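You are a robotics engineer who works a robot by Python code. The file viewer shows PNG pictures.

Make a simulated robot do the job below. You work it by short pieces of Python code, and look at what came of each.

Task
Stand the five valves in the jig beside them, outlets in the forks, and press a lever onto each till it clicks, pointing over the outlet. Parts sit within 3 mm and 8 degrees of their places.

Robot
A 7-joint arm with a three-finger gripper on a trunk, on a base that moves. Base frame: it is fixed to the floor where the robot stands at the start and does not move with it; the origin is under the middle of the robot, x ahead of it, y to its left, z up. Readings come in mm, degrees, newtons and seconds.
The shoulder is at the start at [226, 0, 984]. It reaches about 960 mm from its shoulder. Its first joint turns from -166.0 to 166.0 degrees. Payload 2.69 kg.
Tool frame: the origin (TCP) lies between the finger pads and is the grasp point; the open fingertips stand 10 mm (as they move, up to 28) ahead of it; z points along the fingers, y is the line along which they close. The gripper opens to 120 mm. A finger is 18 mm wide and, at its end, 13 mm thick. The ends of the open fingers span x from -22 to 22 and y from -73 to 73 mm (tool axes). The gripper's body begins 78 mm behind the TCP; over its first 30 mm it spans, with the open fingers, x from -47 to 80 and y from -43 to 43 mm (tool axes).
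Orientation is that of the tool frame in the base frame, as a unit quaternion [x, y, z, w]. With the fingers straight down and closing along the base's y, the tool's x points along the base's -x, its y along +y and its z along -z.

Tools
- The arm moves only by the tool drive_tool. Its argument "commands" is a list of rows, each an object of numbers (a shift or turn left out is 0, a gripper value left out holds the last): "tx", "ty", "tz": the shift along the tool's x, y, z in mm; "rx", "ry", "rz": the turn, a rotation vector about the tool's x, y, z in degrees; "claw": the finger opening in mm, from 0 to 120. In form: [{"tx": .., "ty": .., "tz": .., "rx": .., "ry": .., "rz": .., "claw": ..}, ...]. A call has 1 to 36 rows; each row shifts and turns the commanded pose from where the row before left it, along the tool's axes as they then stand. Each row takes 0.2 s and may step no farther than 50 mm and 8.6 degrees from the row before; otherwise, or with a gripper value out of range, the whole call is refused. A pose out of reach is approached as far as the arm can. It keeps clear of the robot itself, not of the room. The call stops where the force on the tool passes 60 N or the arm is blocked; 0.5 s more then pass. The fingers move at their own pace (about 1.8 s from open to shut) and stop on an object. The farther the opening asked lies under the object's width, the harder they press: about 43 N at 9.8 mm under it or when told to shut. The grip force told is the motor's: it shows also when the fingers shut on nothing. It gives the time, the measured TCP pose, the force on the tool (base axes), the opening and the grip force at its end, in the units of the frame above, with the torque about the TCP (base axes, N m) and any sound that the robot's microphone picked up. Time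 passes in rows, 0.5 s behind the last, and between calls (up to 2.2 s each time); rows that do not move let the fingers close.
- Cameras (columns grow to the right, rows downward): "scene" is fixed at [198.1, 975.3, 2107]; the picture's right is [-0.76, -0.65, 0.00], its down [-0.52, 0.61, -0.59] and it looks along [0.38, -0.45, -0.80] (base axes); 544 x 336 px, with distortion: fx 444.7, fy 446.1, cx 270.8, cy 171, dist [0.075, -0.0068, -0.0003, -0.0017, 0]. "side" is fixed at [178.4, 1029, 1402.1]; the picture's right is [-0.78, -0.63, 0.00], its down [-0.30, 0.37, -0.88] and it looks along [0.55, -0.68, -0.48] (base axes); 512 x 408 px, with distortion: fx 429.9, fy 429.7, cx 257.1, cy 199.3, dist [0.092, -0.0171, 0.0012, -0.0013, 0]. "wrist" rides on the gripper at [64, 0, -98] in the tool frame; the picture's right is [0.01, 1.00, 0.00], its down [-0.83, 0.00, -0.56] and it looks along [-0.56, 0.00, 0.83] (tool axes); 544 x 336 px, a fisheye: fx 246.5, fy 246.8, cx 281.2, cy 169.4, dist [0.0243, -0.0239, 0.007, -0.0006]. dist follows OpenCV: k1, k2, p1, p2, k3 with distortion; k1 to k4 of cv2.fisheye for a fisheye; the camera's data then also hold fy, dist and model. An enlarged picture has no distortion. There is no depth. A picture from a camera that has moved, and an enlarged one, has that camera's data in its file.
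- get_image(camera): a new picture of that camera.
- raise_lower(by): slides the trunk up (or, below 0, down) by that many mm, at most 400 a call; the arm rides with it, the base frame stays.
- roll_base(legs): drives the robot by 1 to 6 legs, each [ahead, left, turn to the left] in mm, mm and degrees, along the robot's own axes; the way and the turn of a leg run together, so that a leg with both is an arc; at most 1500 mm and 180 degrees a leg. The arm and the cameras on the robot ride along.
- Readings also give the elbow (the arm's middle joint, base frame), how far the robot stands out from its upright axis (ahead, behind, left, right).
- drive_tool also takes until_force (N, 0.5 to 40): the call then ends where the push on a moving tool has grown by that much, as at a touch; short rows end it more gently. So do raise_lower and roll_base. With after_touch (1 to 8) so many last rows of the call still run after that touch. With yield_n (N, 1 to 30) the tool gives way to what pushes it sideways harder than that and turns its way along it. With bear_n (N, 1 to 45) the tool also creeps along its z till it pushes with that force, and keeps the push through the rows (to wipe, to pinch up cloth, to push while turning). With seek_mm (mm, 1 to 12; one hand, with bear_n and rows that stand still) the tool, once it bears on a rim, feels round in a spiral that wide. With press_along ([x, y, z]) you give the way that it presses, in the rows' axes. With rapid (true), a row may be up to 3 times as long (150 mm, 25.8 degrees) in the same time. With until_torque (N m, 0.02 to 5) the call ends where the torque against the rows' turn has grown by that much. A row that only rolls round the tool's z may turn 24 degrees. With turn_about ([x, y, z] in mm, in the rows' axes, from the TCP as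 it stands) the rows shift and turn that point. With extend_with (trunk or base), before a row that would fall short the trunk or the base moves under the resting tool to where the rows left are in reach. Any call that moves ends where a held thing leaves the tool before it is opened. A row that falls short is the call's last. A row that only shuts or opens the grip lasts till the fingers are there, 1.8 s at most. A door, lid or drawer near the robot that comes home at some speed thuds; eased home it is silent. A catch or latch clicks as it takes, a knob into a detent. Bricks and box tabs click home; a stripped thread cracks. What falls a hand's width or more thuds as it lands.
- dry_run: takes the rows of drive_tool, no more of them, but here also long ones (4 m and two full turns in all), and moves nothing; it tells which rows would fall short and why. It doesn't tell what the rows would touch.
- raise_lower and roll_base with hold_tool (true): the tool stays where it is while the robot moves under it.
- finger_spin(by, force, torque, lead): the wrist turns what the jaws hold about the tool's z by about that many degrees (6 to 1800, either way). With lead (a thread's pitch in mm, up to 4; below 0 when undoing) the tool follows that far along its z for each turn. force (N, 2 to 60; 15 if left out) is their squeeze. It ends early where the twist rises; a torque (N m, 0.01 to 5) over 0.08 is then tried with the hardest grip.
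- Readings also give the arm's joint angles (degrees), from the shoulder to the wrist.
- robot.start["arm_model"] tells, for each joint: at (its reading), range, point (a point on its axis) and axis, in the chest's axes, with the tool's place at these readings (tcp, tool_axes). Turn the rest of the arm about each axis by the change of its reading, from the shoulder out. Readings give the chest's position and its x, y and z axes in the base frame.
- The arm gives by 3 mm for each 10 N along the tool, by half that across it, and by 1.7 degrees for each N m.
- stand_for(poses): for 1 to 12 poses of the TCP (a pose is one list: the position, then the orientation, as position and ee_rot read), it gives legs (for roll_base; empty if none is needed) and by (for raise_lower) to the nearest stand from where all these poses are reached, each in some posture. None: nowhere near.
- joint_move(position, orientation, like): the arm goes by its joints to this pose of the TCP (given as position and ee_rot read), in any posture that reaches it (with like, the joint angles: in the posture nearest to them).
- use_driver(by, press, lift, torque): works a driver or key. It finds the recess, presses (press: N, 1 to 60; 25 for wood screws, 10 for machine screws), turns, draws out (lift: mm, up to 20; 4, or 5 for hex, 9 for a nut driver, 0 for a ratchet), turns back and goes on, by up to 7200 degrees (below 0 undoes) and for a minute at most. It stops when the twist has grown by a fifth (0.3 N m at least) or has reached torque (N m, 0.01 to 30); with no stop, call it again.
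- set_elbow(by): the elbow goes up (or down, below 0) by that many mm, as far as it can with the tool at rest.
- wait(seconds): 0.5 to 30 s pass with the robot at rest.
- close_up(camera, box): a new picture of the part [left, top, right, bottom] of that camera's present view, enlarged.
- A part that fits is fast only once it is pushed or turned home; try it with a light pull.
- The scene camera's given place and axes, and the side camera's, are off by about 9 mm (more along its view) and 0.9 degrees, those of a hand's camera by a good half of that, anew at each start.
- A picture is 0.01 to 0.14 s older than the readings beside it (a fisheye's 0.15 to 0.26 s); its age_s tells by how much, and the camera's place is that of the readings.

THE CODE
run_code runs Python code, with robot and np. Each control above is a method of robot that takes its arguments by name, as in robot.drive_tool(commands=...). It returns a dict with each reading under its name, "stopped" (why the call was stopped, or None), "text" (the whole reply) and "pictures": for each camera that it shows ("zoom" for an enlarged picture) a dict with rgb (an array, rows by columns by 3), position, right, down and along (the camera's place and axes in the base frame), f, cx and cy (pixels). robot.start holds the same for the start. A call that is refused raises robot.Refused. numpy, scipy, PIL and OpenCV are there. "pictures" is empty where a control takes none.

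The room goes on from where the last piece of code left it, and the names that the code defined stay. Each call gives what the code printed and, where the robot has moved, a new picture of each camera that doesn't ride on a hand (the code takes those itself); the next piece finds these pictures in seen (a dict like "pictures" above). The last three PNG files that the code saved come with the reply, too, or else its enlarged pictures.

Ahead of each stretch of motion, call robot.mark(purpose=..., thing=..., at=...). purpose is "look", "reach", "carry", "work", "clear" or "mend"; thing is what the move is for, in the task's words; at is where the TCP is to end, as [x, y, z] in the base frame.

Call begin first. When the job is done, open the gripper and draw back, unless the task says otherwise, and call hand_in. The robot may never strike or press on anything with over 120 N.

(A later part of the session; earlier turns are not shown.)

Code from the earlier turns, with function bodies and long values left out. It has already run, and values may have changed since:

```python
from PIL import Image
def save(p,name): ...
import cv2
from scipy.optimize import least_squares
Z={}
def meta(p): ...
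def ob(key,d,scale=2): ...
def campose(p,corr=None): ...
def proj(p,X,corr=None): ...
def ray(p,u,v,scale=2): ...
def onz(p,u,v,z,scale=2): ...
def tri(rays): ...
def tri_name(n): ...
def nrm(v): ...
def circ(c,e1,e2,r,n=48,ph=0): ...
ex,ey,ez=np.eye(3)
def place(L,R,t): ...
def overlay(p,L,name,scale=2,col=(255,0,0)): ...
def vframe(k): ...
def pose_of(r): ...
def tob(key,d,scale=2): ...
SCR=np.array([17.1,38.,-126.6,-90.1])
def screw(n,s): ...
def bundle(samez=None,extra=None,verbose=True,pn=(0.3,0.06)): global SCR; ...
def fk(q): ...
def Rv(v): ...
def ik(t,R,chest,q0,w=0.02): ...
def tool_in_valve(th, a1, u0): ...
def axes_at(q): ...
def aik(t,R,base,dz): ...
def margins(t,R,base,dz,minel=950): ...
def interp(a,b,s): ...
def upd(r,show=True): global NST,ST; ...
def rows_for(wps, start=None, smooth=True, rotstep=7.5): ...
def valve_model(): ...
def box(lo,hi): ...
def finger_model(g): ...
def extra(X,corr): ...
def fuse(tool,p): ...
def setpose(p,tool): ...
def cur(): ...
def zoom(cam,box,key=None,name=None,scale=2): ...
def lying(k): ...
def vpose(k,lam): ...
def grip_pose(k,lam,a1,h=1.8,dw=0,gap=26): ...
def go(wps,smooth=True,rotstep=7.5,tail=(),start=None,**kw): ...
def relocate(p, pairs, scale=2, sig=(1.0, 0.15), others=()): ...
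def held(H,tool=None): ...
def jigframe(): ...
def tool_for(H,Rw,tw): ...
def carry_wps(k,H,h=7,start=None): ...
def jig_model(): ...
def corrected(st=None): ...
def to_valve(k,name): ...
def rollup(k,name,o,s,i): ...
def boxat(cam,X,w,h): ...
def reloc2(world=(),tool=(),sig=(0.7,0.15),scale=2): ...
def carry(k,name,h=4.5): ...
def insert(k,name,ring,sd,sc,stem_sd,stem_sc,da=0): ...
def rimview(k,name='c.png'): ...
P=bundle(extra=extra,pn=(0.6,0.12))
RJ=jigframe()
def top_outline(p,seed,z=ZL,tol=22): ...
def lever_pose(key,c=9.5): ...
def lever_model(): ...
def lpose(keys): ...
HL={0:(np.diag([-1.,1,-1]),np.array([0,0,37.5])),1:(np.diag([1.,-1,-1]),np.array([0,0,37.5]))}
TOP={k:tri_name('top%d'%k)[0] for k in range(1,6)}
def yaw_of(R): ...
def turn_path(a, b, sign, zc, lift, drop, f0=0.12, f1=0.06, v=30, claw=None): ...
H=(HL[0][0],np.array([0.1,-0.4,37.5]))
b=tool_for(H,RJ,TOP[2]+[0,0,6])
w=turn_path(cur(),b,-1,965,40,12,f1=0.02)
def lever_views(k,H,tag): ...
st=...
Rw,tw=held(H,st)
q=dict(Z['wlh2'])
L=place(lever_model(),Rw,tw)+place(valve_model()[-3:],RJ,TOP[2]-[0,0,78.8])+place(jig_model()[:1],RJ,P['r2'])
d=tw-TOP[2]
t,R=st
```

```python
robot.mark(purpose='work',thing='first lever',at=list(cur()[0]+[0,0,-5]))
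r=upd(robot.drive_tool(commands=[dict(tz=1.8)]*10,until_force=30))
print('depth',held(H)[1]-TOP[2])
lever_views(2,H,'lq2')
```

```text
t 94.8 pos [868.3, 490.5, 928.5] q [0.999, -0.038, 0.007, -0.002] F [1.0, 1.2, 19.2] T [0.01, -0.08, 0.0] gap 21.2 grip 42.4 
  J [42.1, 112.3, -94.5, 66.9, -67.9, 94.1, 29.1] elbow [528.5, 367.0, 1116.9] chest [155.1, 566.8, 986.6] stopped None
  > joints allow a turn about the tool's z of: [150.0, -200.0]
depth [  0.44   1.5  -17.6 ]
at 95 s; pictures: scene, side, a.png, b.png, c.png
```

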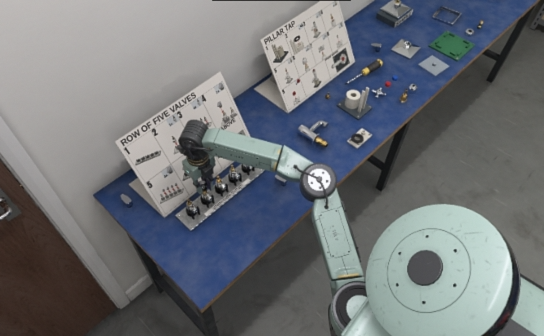

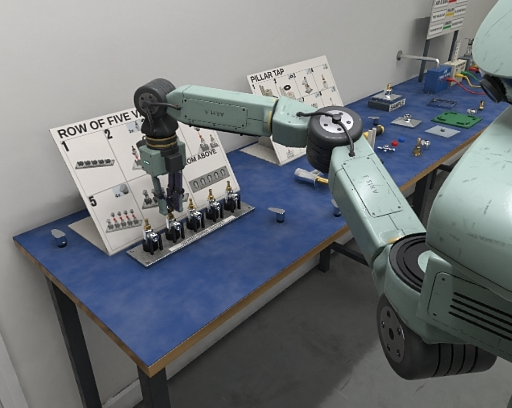

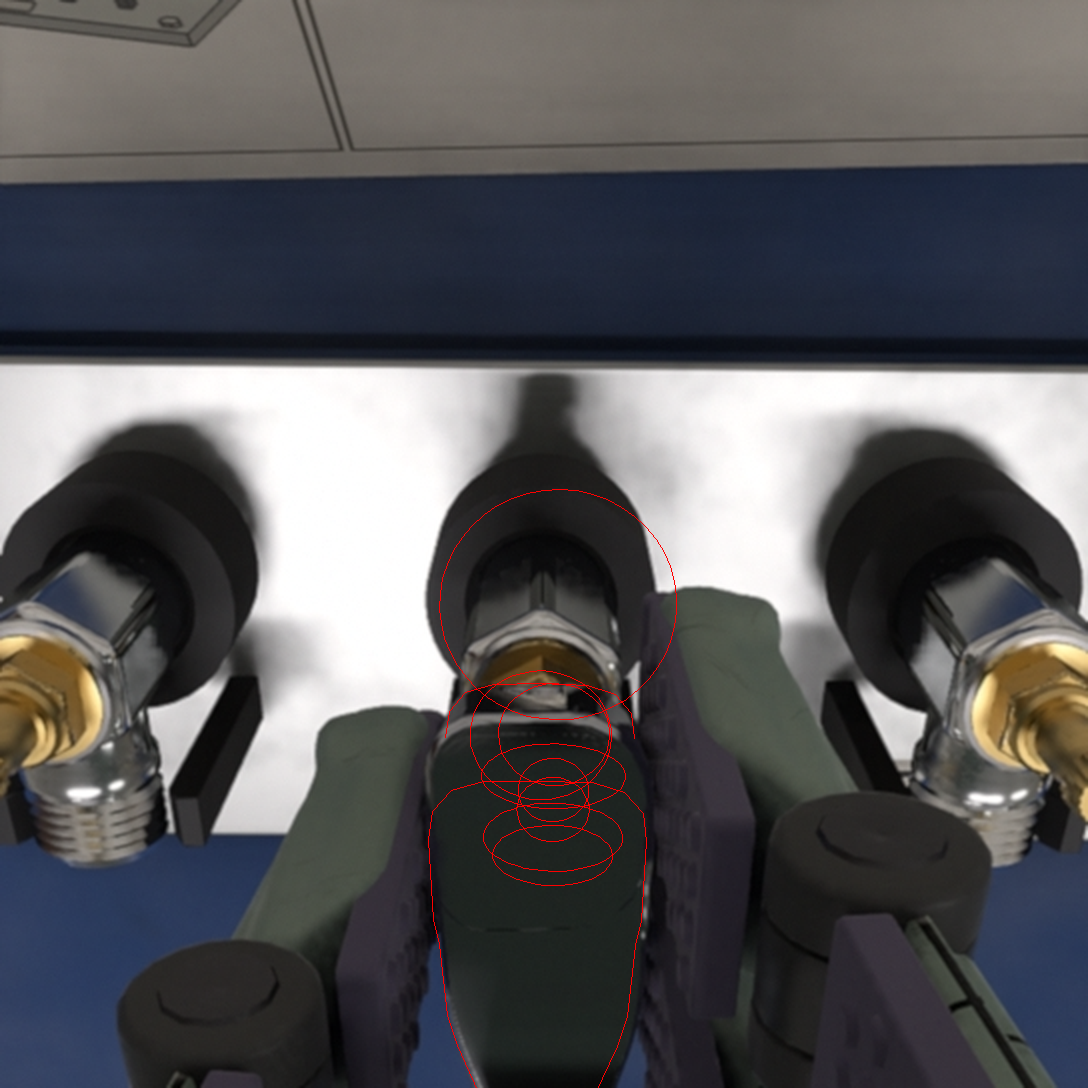

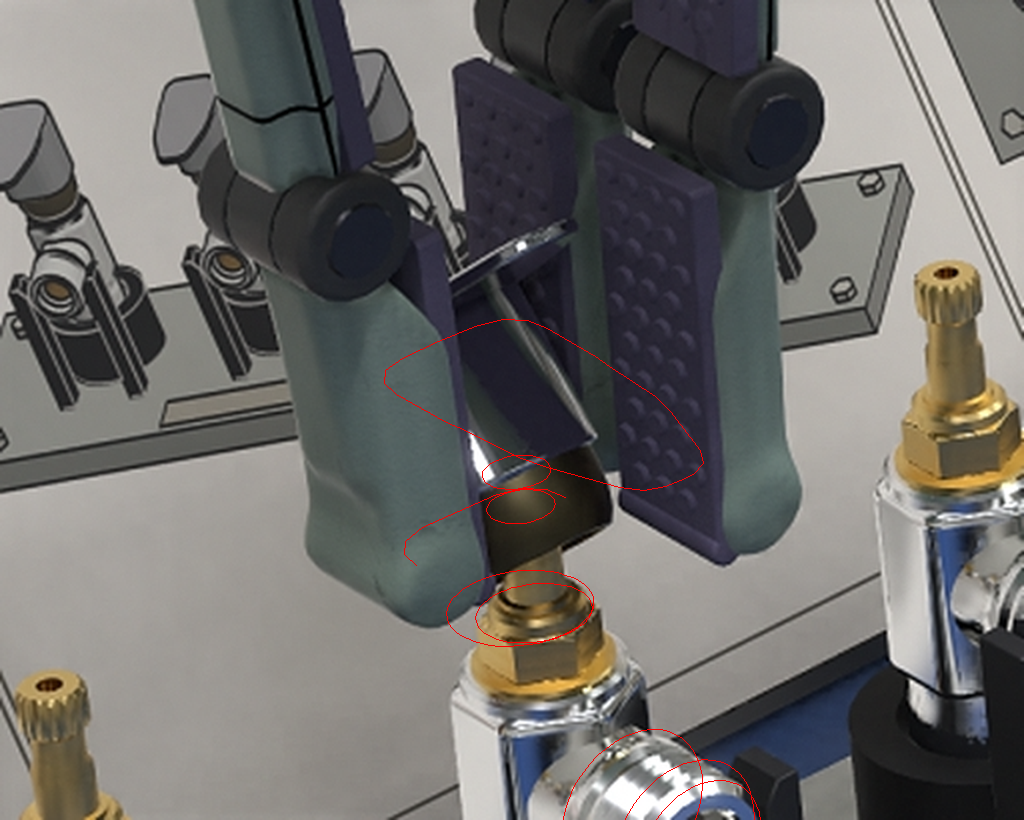

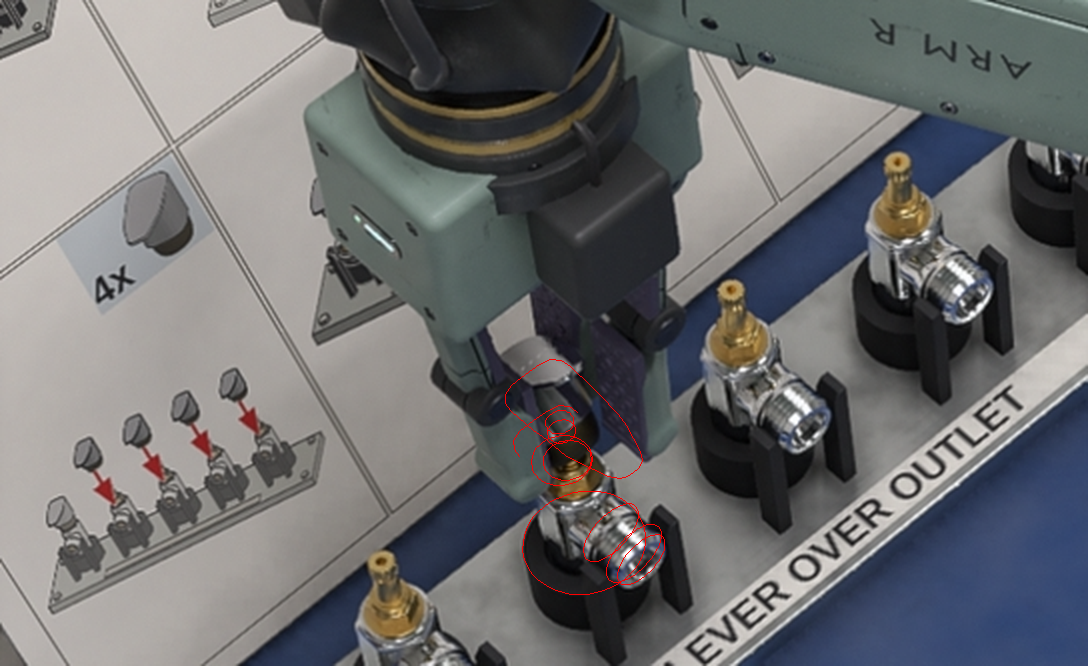

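```python
def bright(p,g=.6):
    q=dict(p); q['rgb']=(255*(p['rgb']/255.)**g).astype(np.uint8); return q
overlay(bright(zoom('wrist',[210,80,350,220],'wm')),[],'a.png')
overlay(bright(zoom('side',boxat('side',TOP[2]+[0,0,8],40,32),'sdm')),[],'b.png')
overlay(bright(zoom('scene',boxat('scene',TOP[2]+[0,0,8],44,28),'scm')),[],'c.png')
```

```text
at 95 s; pictures: a.png, b.png, c.png
```

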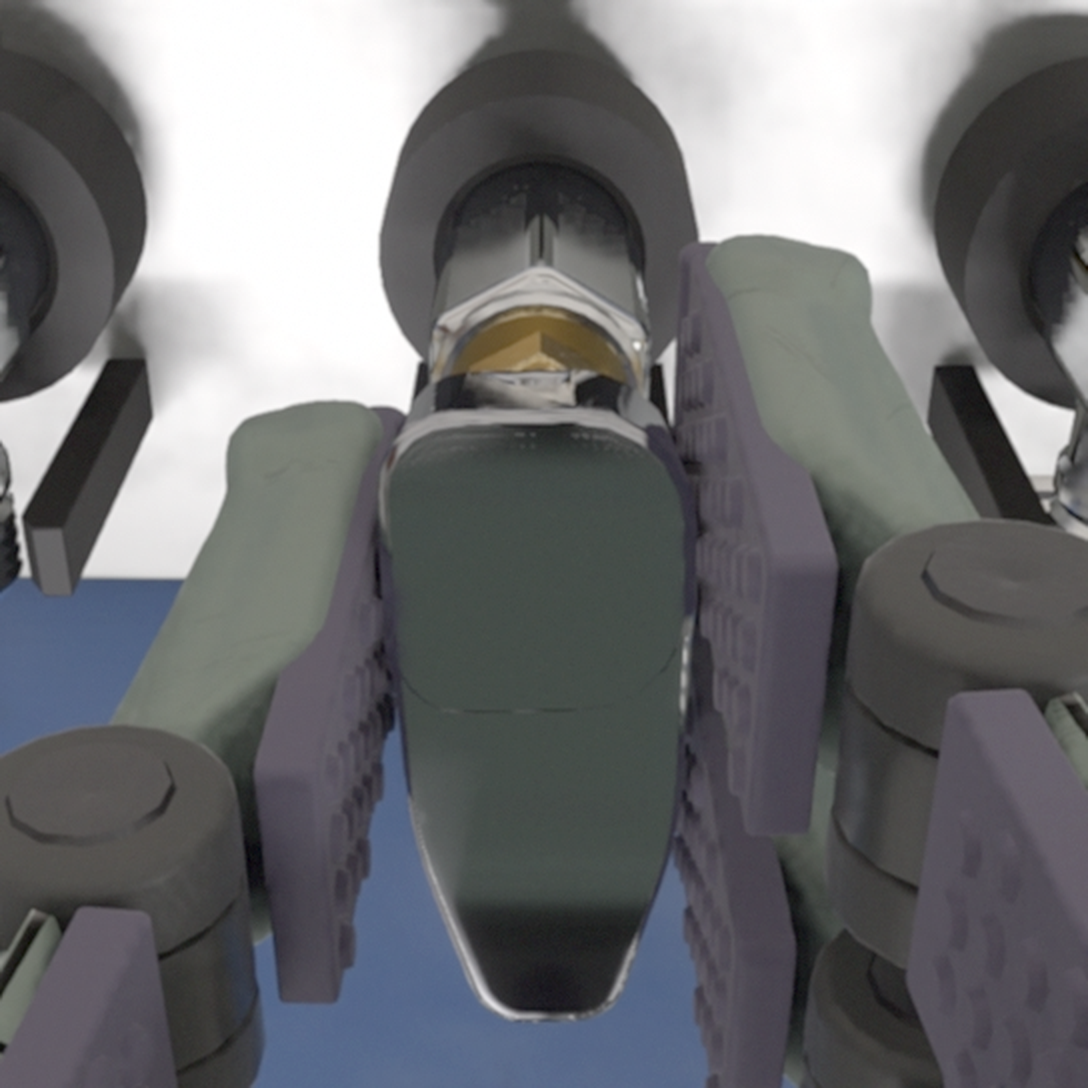

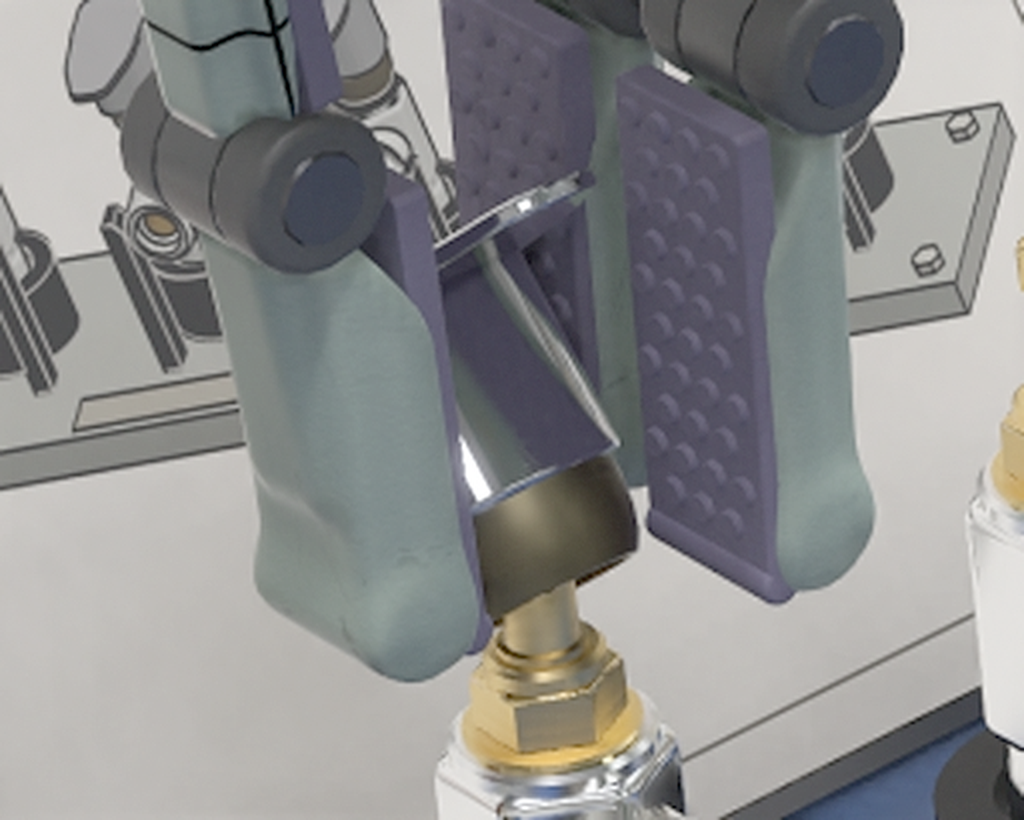

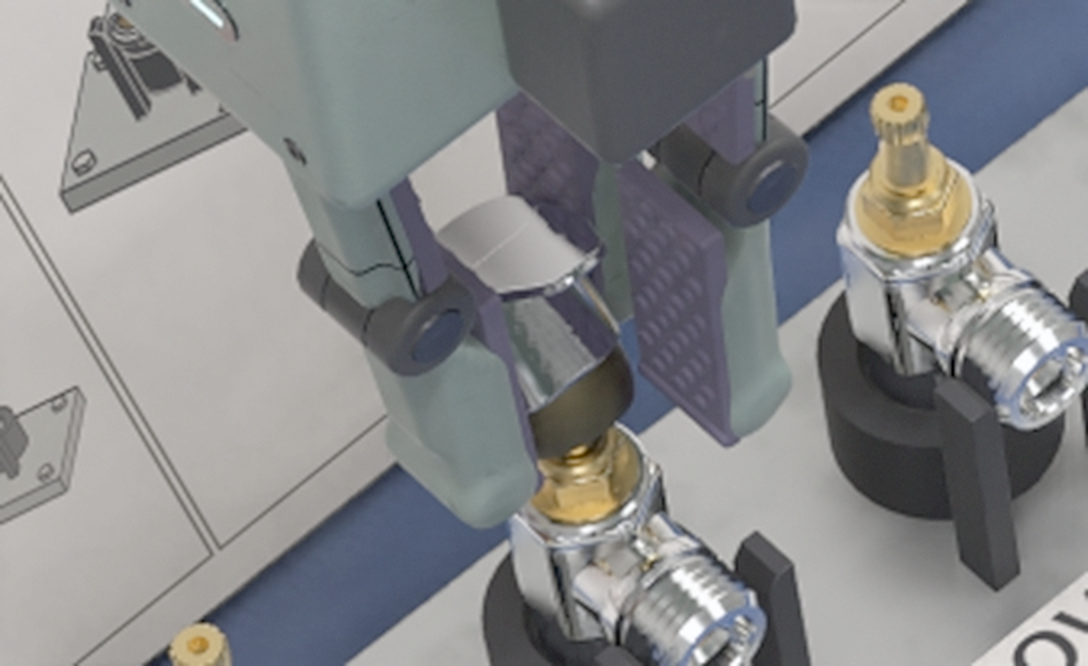

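```python
def fit_lever(H0,obs,tool=None,scale=2,sig=(5,1,5,2,30,3)):
    tool=tool or cur()
    def Hx(x): return (Rv(x[3:6])@H0[0],H0[1]+x[:3])
    def f(x):
        r=[x[:6]/np.array(sig),x[6:]/0.7]
        for k,X,uv in obs:
            T=tool if Z[k]['cam']=='wrist' else (tool[0]+x[6:],tool[1]); q=dict(Z[k]); setpose(q,T)
            R,t=held(Hx(x),T); r.append((proj(q,R@np.array(X,float)+t)-((np.array(uv)+.5)/scale-.5))/2)
        return np.concatenate(r)
    s=least_squares(f,np.zeros(9)); print(s.x,s.fun[9:].round(1)); return Hx(s.x),s.x[6:]
H2,dt=fit_lever(H,[('wm',(33.6,0,30.7),(550,1020)),('wm',(-10.5,0,30.7),(530,413)),('wm',(10.5,0,30.7),(542,711)),('sdm',(33.6,0,30.7),(562,186)),('sdm',(10.5,0,8.5),(556,473)),('scm',(33.6,0,30.7),(562,280)),('scm',(10.5,0,30.7),(505,238))])
T=(cur()[0]+dt,cur()[1]); Rw,tw=held(H2,T); print('stem top in lever frame',(TOP[2]-tw)@Rw,'in tool',(TOP[2]-T[0])@T[1])
L=place(lever_model(),Rw,tw)+place(valve_model()[-3:],RJ,TOP[2]-[0,0,78.8])
overlay(bright(Z['wm']),place(lever_model(),*held(H2)),'a.png');overlay(bright(Z['sdm']),L+place(finger_model(21.2),T[1],T[0]),'b.png')
```

```text
[-11.68   0.13  -7.14   0.56 -39.12  -1.37   5.18   0.4    2.54] [-1.   7.8  1.2 -6.4 -0.5 -3.3 -1.  -1.7  0.7  1.5  5.5 -1.1 -0.5  5.7]
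stem top in lever frame [ 0.12  2.1  10.26] in tool [-5.16  1.85 22.36]
at 95 s; pictures: a.png, b.png
```

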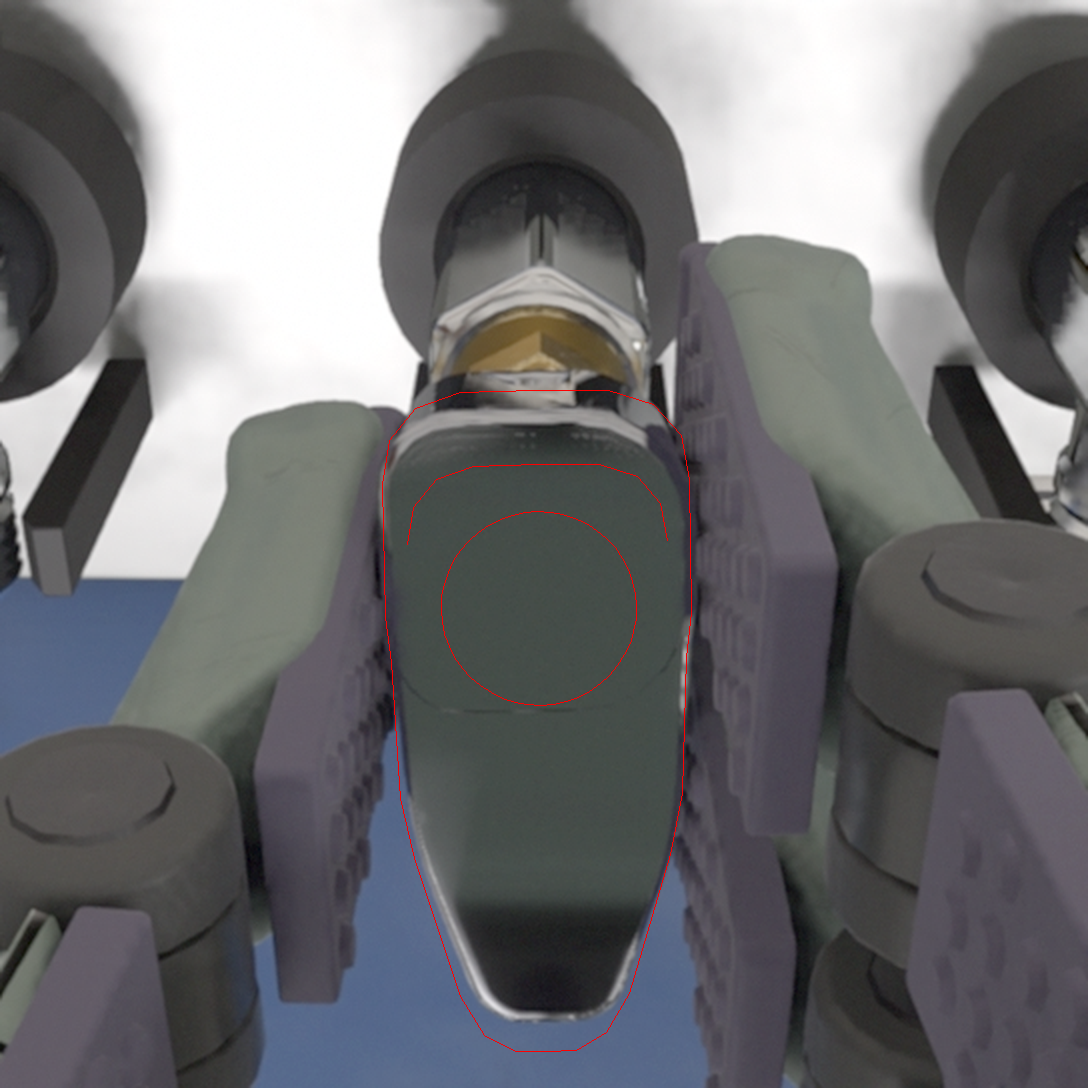

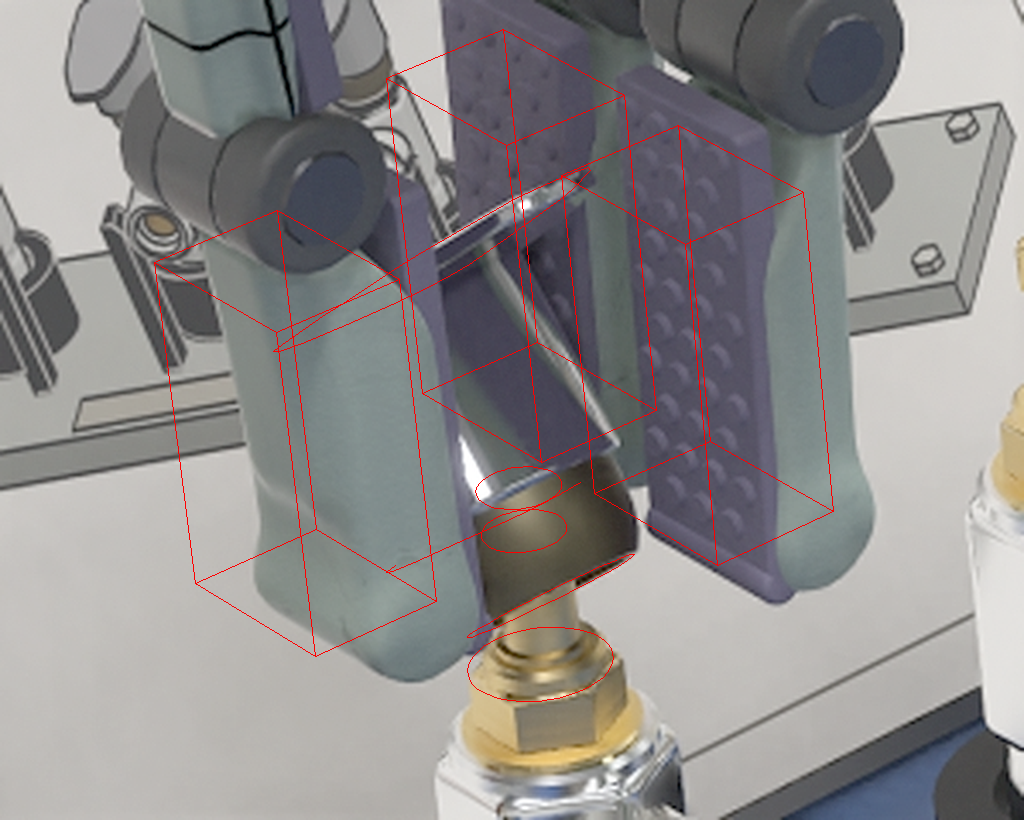

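```python
robot.mark(purpose='mend',thing='first lever',at=list(cur()[0]+[0,0,5]))
r=upd(robot.drive_tool(commands=[dict(tz=-14),dict(),dict()]))
overlay(bright(zoom('wrist',[210,80,350,220],'wm')),[],'a.png')
overlay(bright(zoom('side',boxat('side',TOP[2]+[0,0,8],40,32),'sdm')),[],'b.png')
overlay(bright(zoom('scene',boxat('scene',TOP[2]+[0,0,8],44,28),'scm')),[],'c.png')
```

```text
t 95.4 pos [868.0, 489.3, 932.1] q [0.999, -0.037, 0.002, -0.001] F [-0.5, -0.3, -1.0] T [0.01, 0.0, 0.02] gap 21.2 grip 42.5 
  J [41.6, 112.6, -94.5, 65.8, -67.5, 95.0, 28.6] elbow [527.9, 370.3, 1121.2] chest [157.7, 566.8, 985.4] stopped None
  > mean force: [0.28, 0.38, -0.11]
  > joints allow a turn about the tool's z of: [150.0, -200.0]
at 95 s; pictures: scene, side, a.png, b.png, c.png
```

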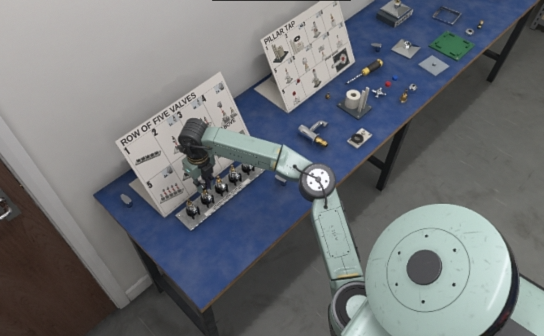

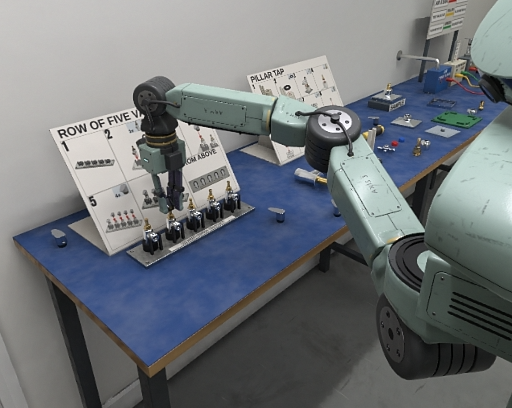

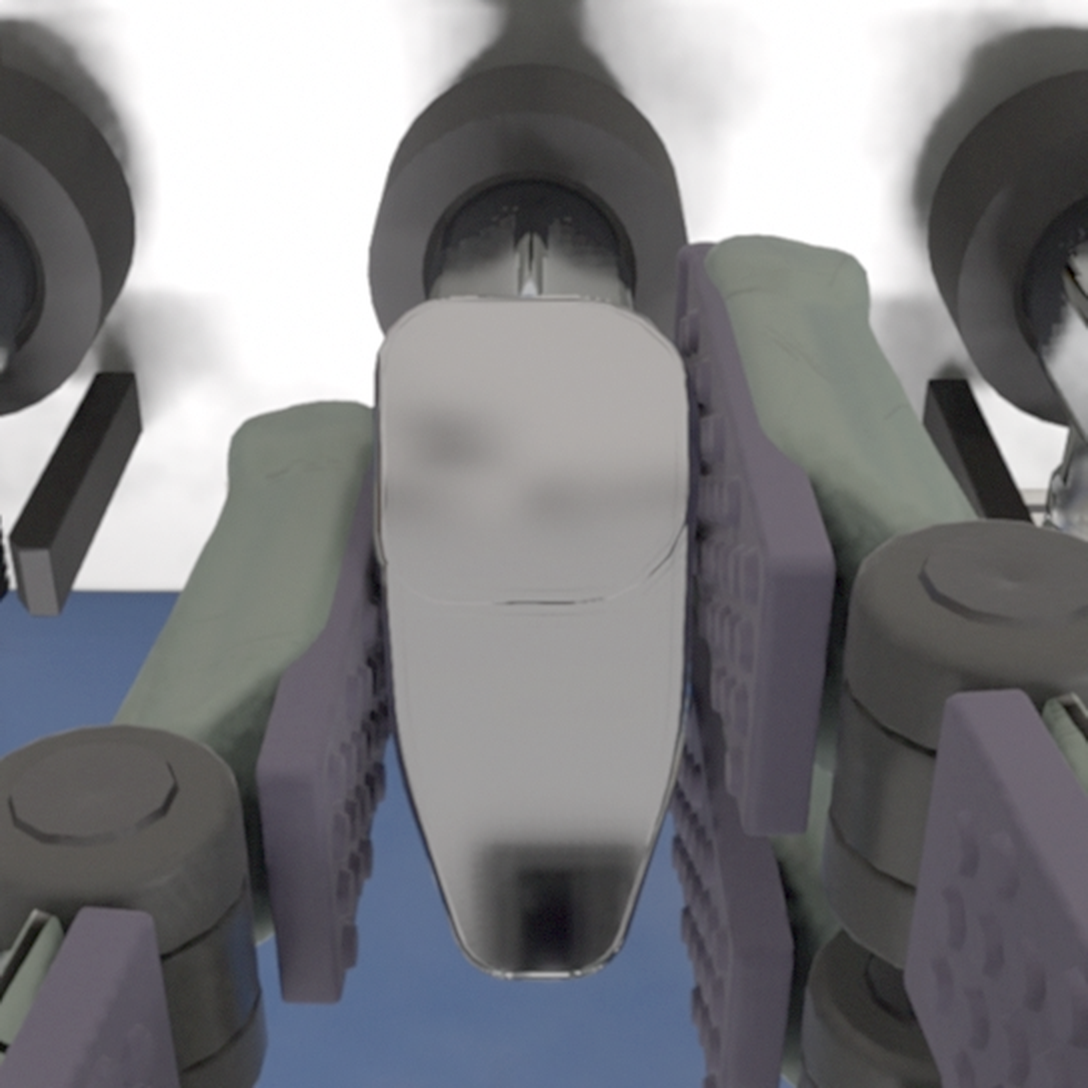

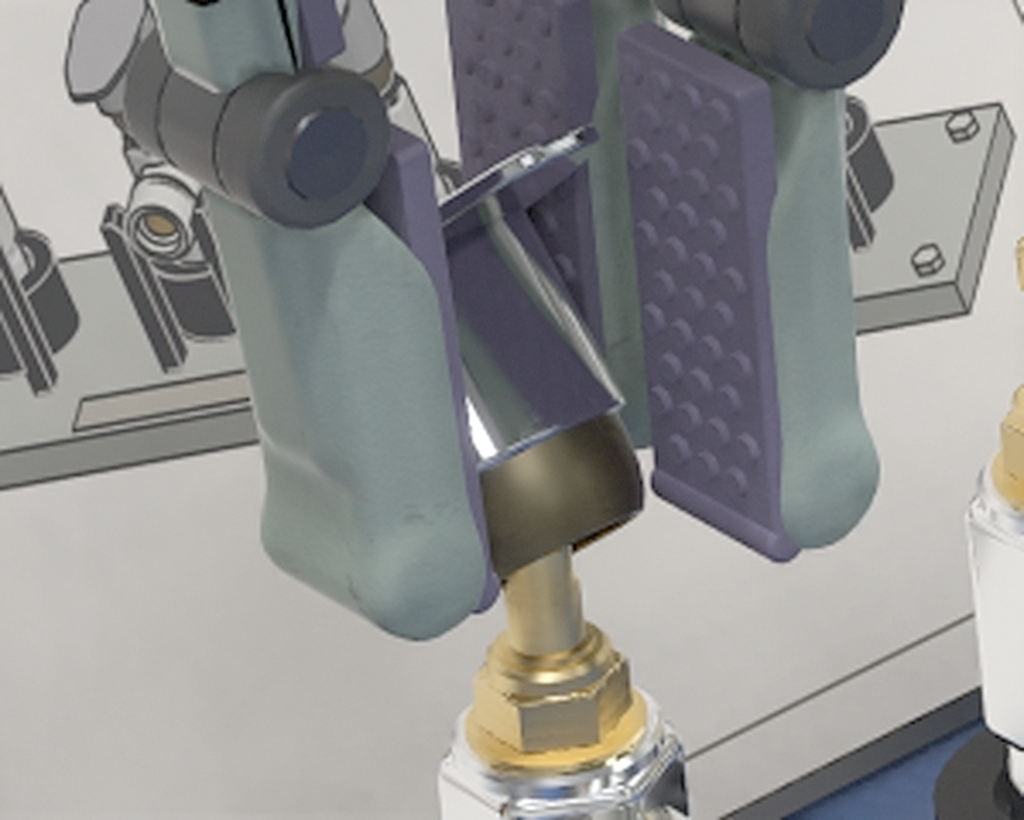

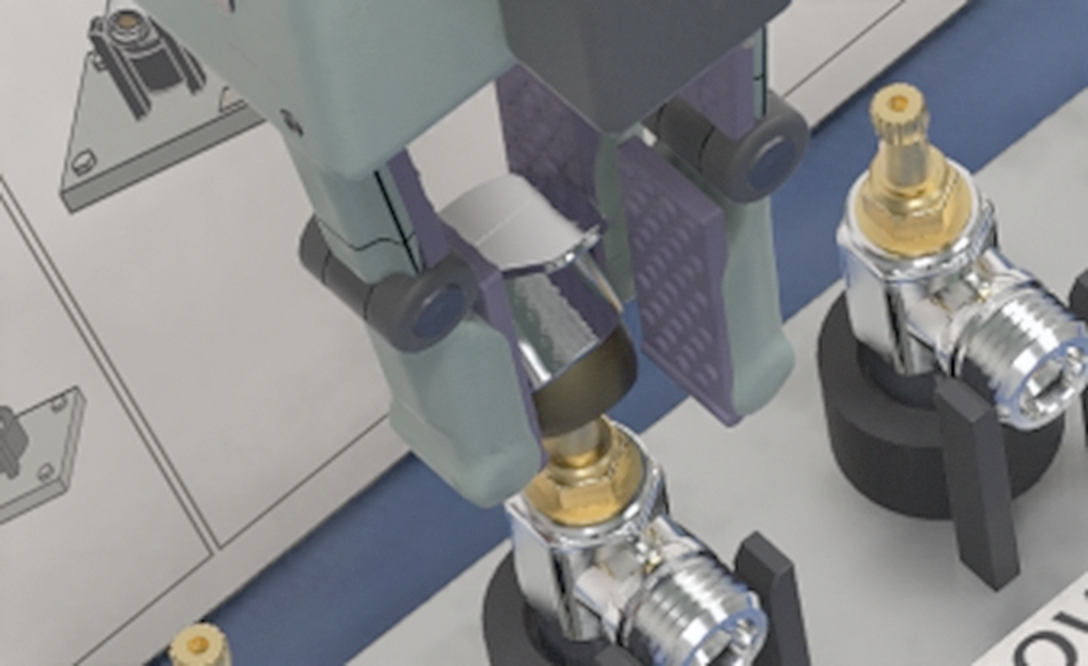

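```python
H2,dt=fit_lever(H,[('wm',(33.6,0,30.7),(543,977)),('wm',(-10.5,0,30.7),(528,297)),('wm',(10.5,0,30.7),(535,603)),('sdm',(33.6,0,30.7),(564,138)),('sdm',(10.5,0,8.5),(562,432)),('scm',(33.6,0,30.7),(564,257)),('scm',(10.5,0,30.7),(505,218))],sig=(15,1,15,2,60,3))
T=(cur()[0]+dt,cur()[1]); Rw,tw=held(H2,T); print('stem top in lever frame',(TOP[2]-tw)@Rw,'in tool',(TOP[2]-T[0])@T[1])
L=place(lever_model(),Rw,tw)+place(valve_model()[-3:],RJ,TOP[2]-[0,0,78.8])
overlay(bright(Z['sdm']),L+place(finger_model(21.2),T[1],T[0]),'a.png')
kx=nrm(P['kBR']-P['kBL']); ky=P['kTL']-P['kBL']; ky=nrm(ky-kx*(ky@kx))
def rect(p,x0,x1,y0,y1,s):
    xs,ys=np.meshgrid(np.arange(x0,x1,1/s),np.arange(y1,y0,-1/s)); X=P['kBL']+xs[...,None]*kx+ys[...,None]*ky; uv=proj(p,X).astype(np.float32)
    return cv2.remap(p['rgb'],uv[...,0],uv[...,1],cv2.INTER_CUBIC)
Image.fromarray(rect(Z['sdh2'],110,290,30,130,7)).save('b.png')
Image.fromarray(rect(Z['wh4'],180,290,30,130,10)).save('c.png')
```

```text
[ -3.94   0.41  -8.    -0.52 -38.27  -1.54   0.45  -0.17   0.82] [-0.7  0.3  0.7 -2.4  0.   2.  -1.9  0.1 -0.1  0.8  4.3 -3.1 -1.1  2.7]
stem top in lever frame [ 0.92 -0.72  6.72] in tool [-0.43 -0.81 23.66]
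at 95 s; pictures: a.png, b.png, c.png
```

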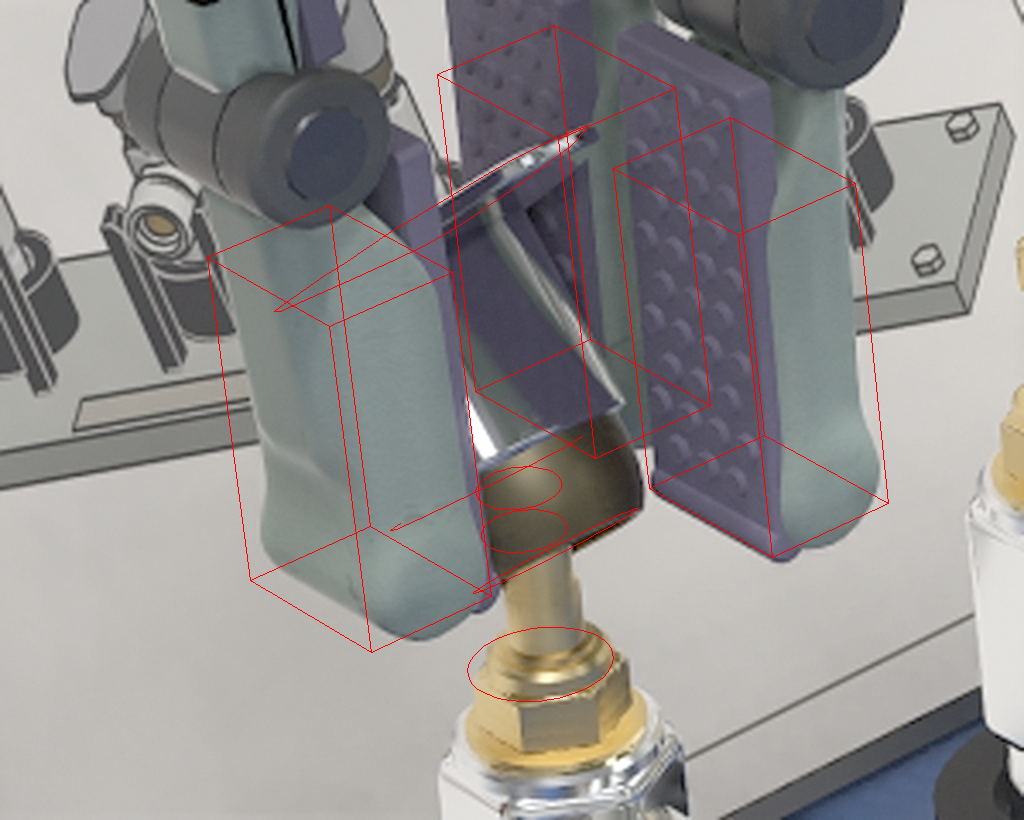

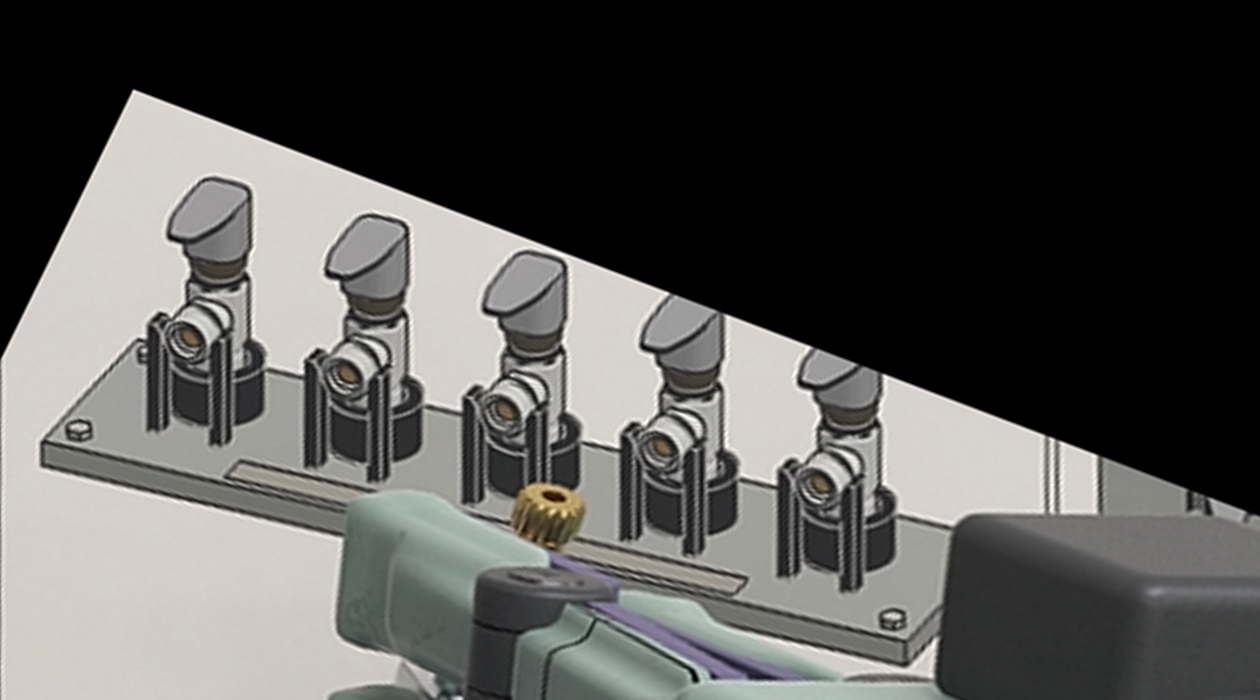

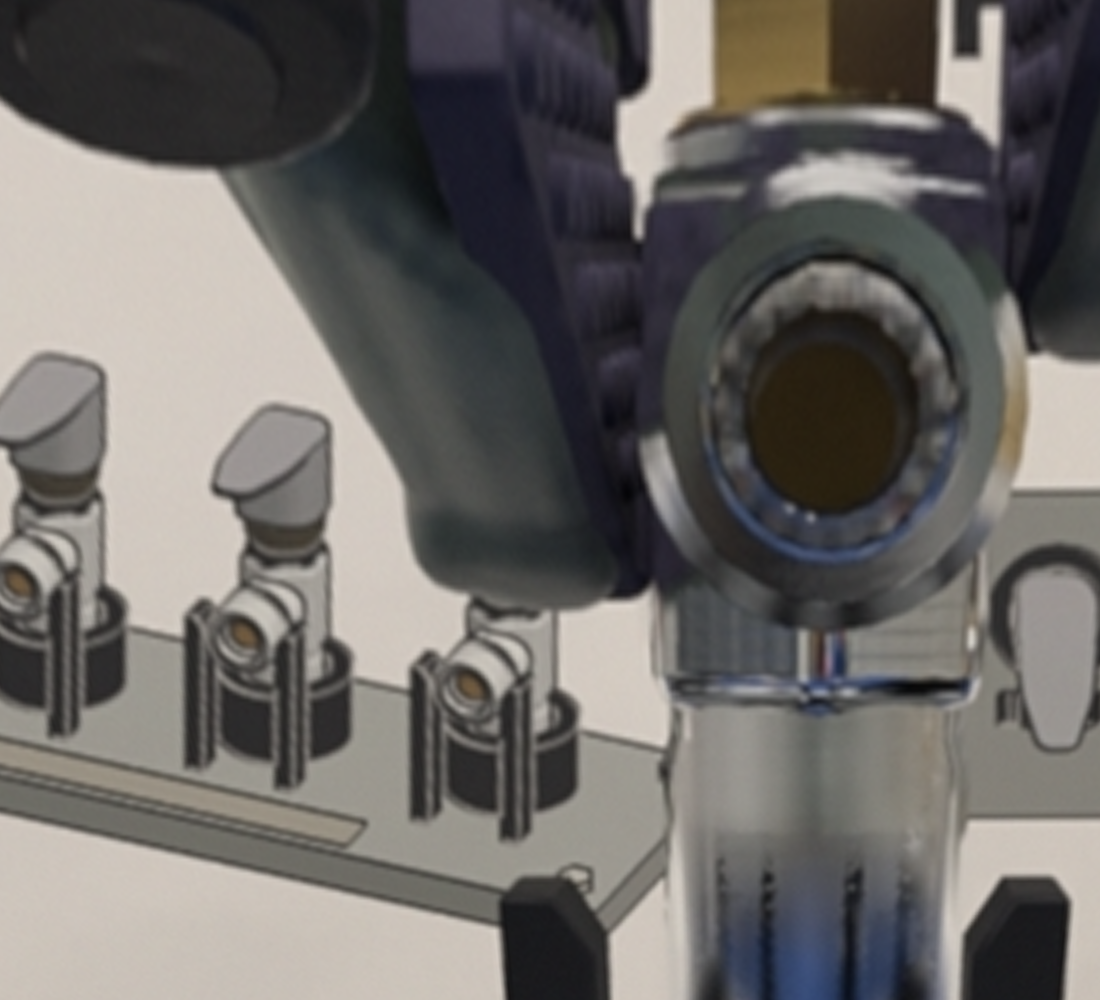

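```python
overlay(bright(zoom('wrist',[255,165,305,215],'wmir'),.4),[],'a.png')
p=Z['wm']; C,d=ray(p,547,905); n=-d@cur()[1]; print(n,np.degrees(np.arctan2(n[0],-n[2])),np.degrees(np.arcsin(n[1])))
def stem_model(): return [circ([0,0,0],ex,ey,3.8),circ([0,0,-4.5],ex,ey,3.8),circ([0,0,-16],ex,ey,3.3),circ([0,0,-24.3],ex,ey,8.0)]
L=sum([place(stem_model(),RJ,TOP[k]) for k in (1,2,3)],[])
overlay(bright(Z['scm']),L,'b.png'); overlay(bright(zoom('side',boxat('side',TOP[2]+[0,0,-5],56,44),'sdm2')),L,'c.png')
```

```text
[ 0.65  0.   -0.76] 40.29764911588923 0.025820807791361273
at 95 s; pictures: a.png, b.png, c.png
```

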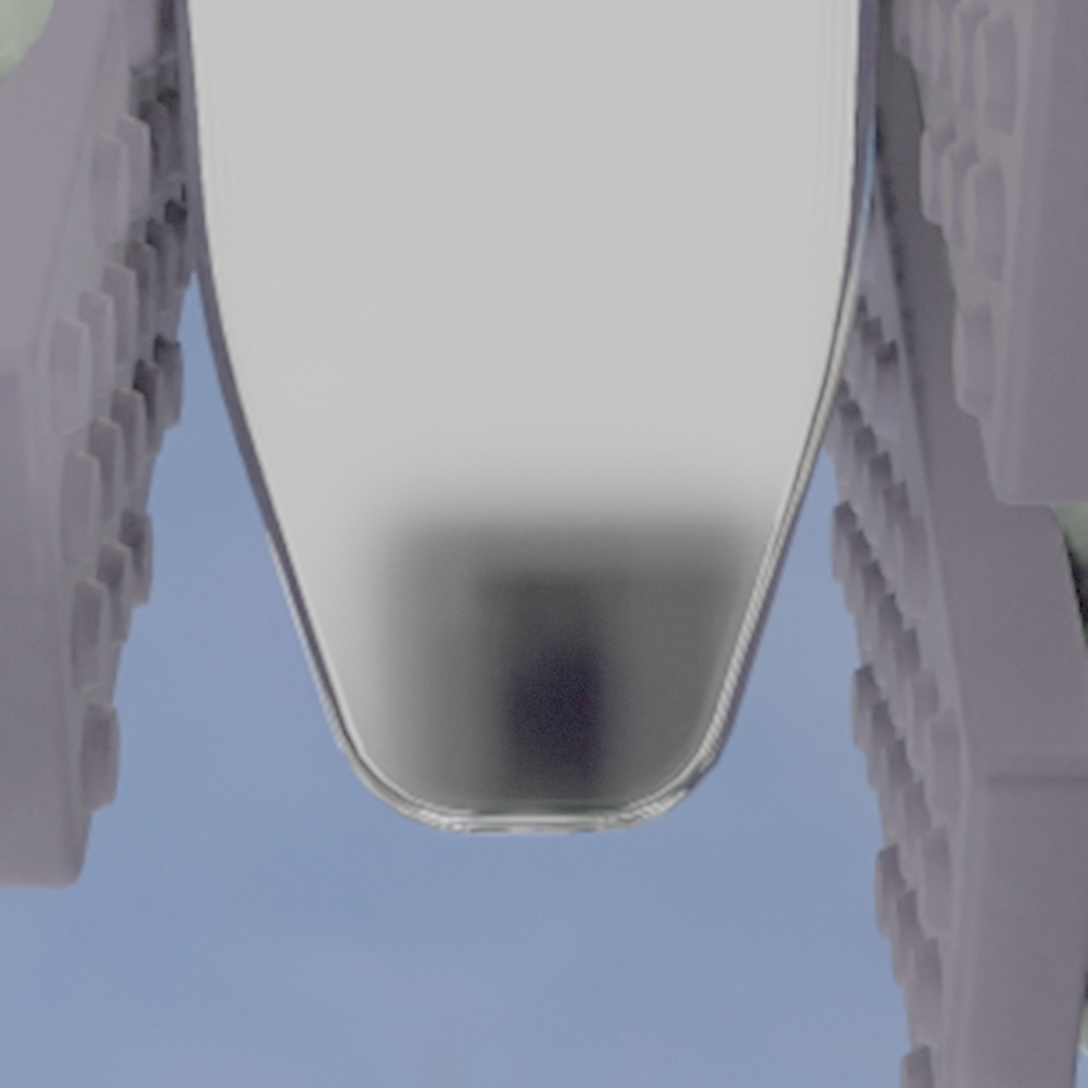

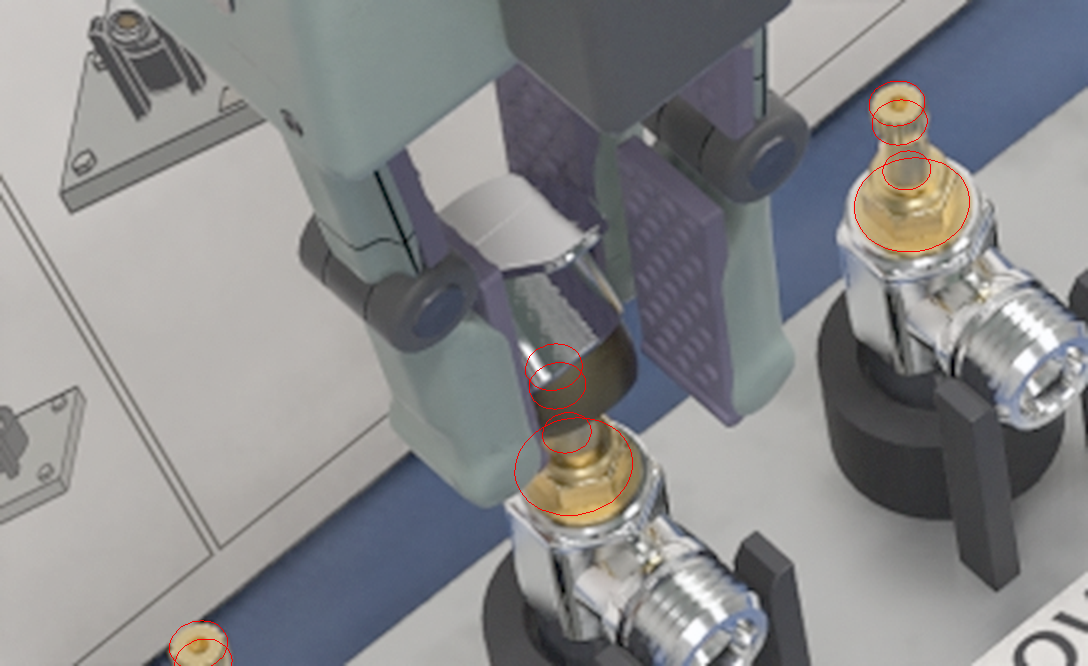

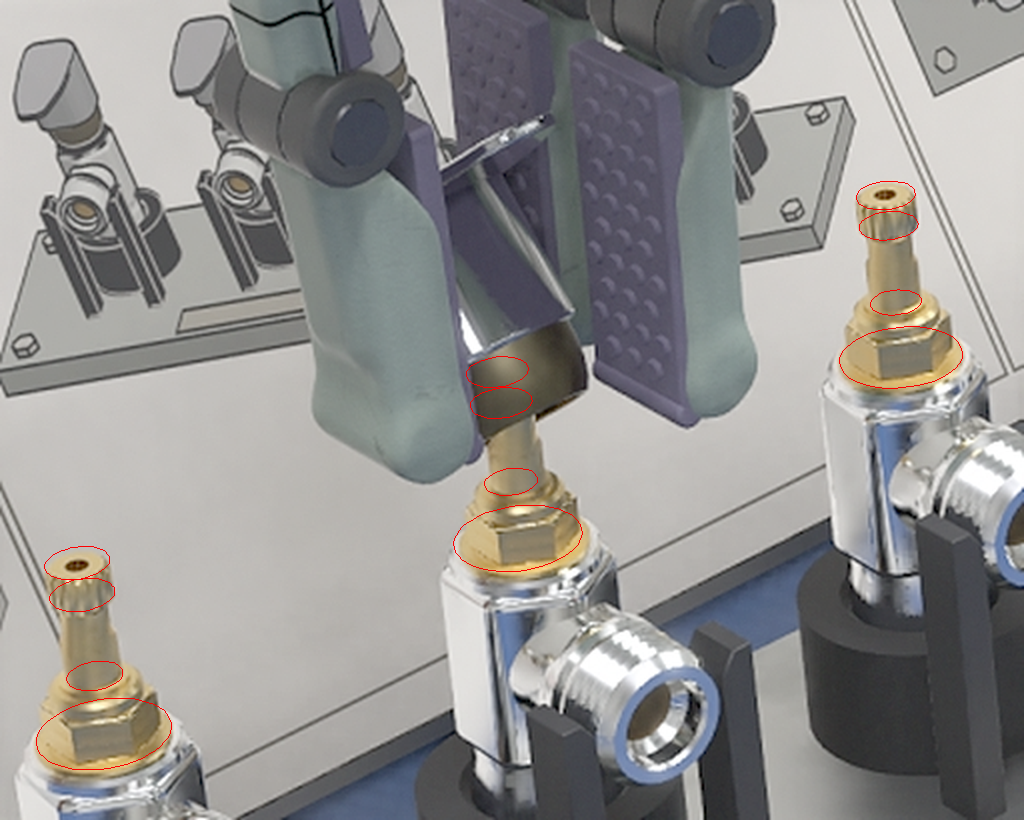

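```python
C,d=ray(Z['wmir'],556,725); n=-d@cur()[1]; pit=np.degrees(np.arctan2(n[0],-n[2])); print(pit,np.degrees(np.arcsin(n[1])))
H2,dt=fit_lever((Rv([0,-pit,0])@H[0],np.array([-4,-.4,29.5])),[('wm',(33.6,0,30.7),(543,977)),('wm',(-10.5,0,30.7),(528,297)),('wm',(10.5,0,30.7),(535,603)),('sdm',(33.6,0,30.7),(564,138)),('sdm',(10.5,0,8.5),(562,432)),('scm',(33.6,0,30.7),(570,253)),('scm',(10.5,0,30.7),(505,218))],sig=(15,1,15,.3,.3,.3))
T=(cur()[0]+dt,cur()[1]); Rw,tw=held(H2,T); S2=TOP[2]+[-1.0,-0.1,0]; s0=(S2-tw)@Rw; print(H2[1],'stem in lever',s0)
w=[]
for s in np.linspace(0,1,7)[1:]:
    R=interp((tw,Rw),(tw,RJ),s)[1]; sl=s0+(np.array([0,0,6.0])-s0)*min(1,2*s)
    a,b=tool_for(H2,R,S2-R@sl); w.append((a,b,10))
print(w[-1][0]); d=robot.dry_run(commands=rows_for(w+[(w[-1][0]-[0,0,25],w[-1][1],30)],start=T))['text']; print(d)
if 'every row' in d:
    robot.mark(purpose='mend',thing='first lever',at=list(w[-1][0])); go(w,start=T,tail=[dict()])
    L=place(lever_model(),*held(H2))+sum([place(stem_model(),RJ,TOP[k]) for k in (1,2,3)],[])
    overlay(bright(zoom('wrist',[170,60,390,230],'wm3')),L,'a.png')
    overlay(bright(zoom('side',boxat('side',TOP[2]+[0,0,-5],56,44),'sdm3')),L,'b.png')
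    overlay(bright(zoom('scene',boxat('scene',TOP[2]+[0,0,8],44,28),'scm3')),L,'c.png')
```

```text
41.15182730742757 -0.08796903314141315
[-1.18  0.03 -0.36  0.36  0.27 -0.32  0.2  -0.46  0.44] [-1.9 -0.   2.  -1.5  0.2  1.6 -2.7 -1.1  1.4  1.5  2.2 -3.  -0.3  3.1]
[-5.18 -0.37 29.14] stem in lever [ 0.82 -0.59  7.04]
[852.23 491.26 928.14]
every row is in reach
t 97.3 pos [852.4, 492.3, 928.3] q [0.937, -0.04, 0.347, 0.015] F [0.6, 0.3, -1.0] T [-0.02, -0.03, 0.03] gap 21.2 grip 42.6 
  J [66.4, 108.9, -84.1, 111.6, -104.4, 64.3, 59.3] elbow [421.3, 270.5, 1106.0] chest [157.8, 566.7, 985.1] stopped None
  > joints allow a turn about the tool's z of: [150.0, -230.0]
  rows 8 err [-0.46  1.47  0.03] [ 0.08  0.2  -0.04]
at 97 s; pictures: scene, side, a.png, b.png, c.png
```

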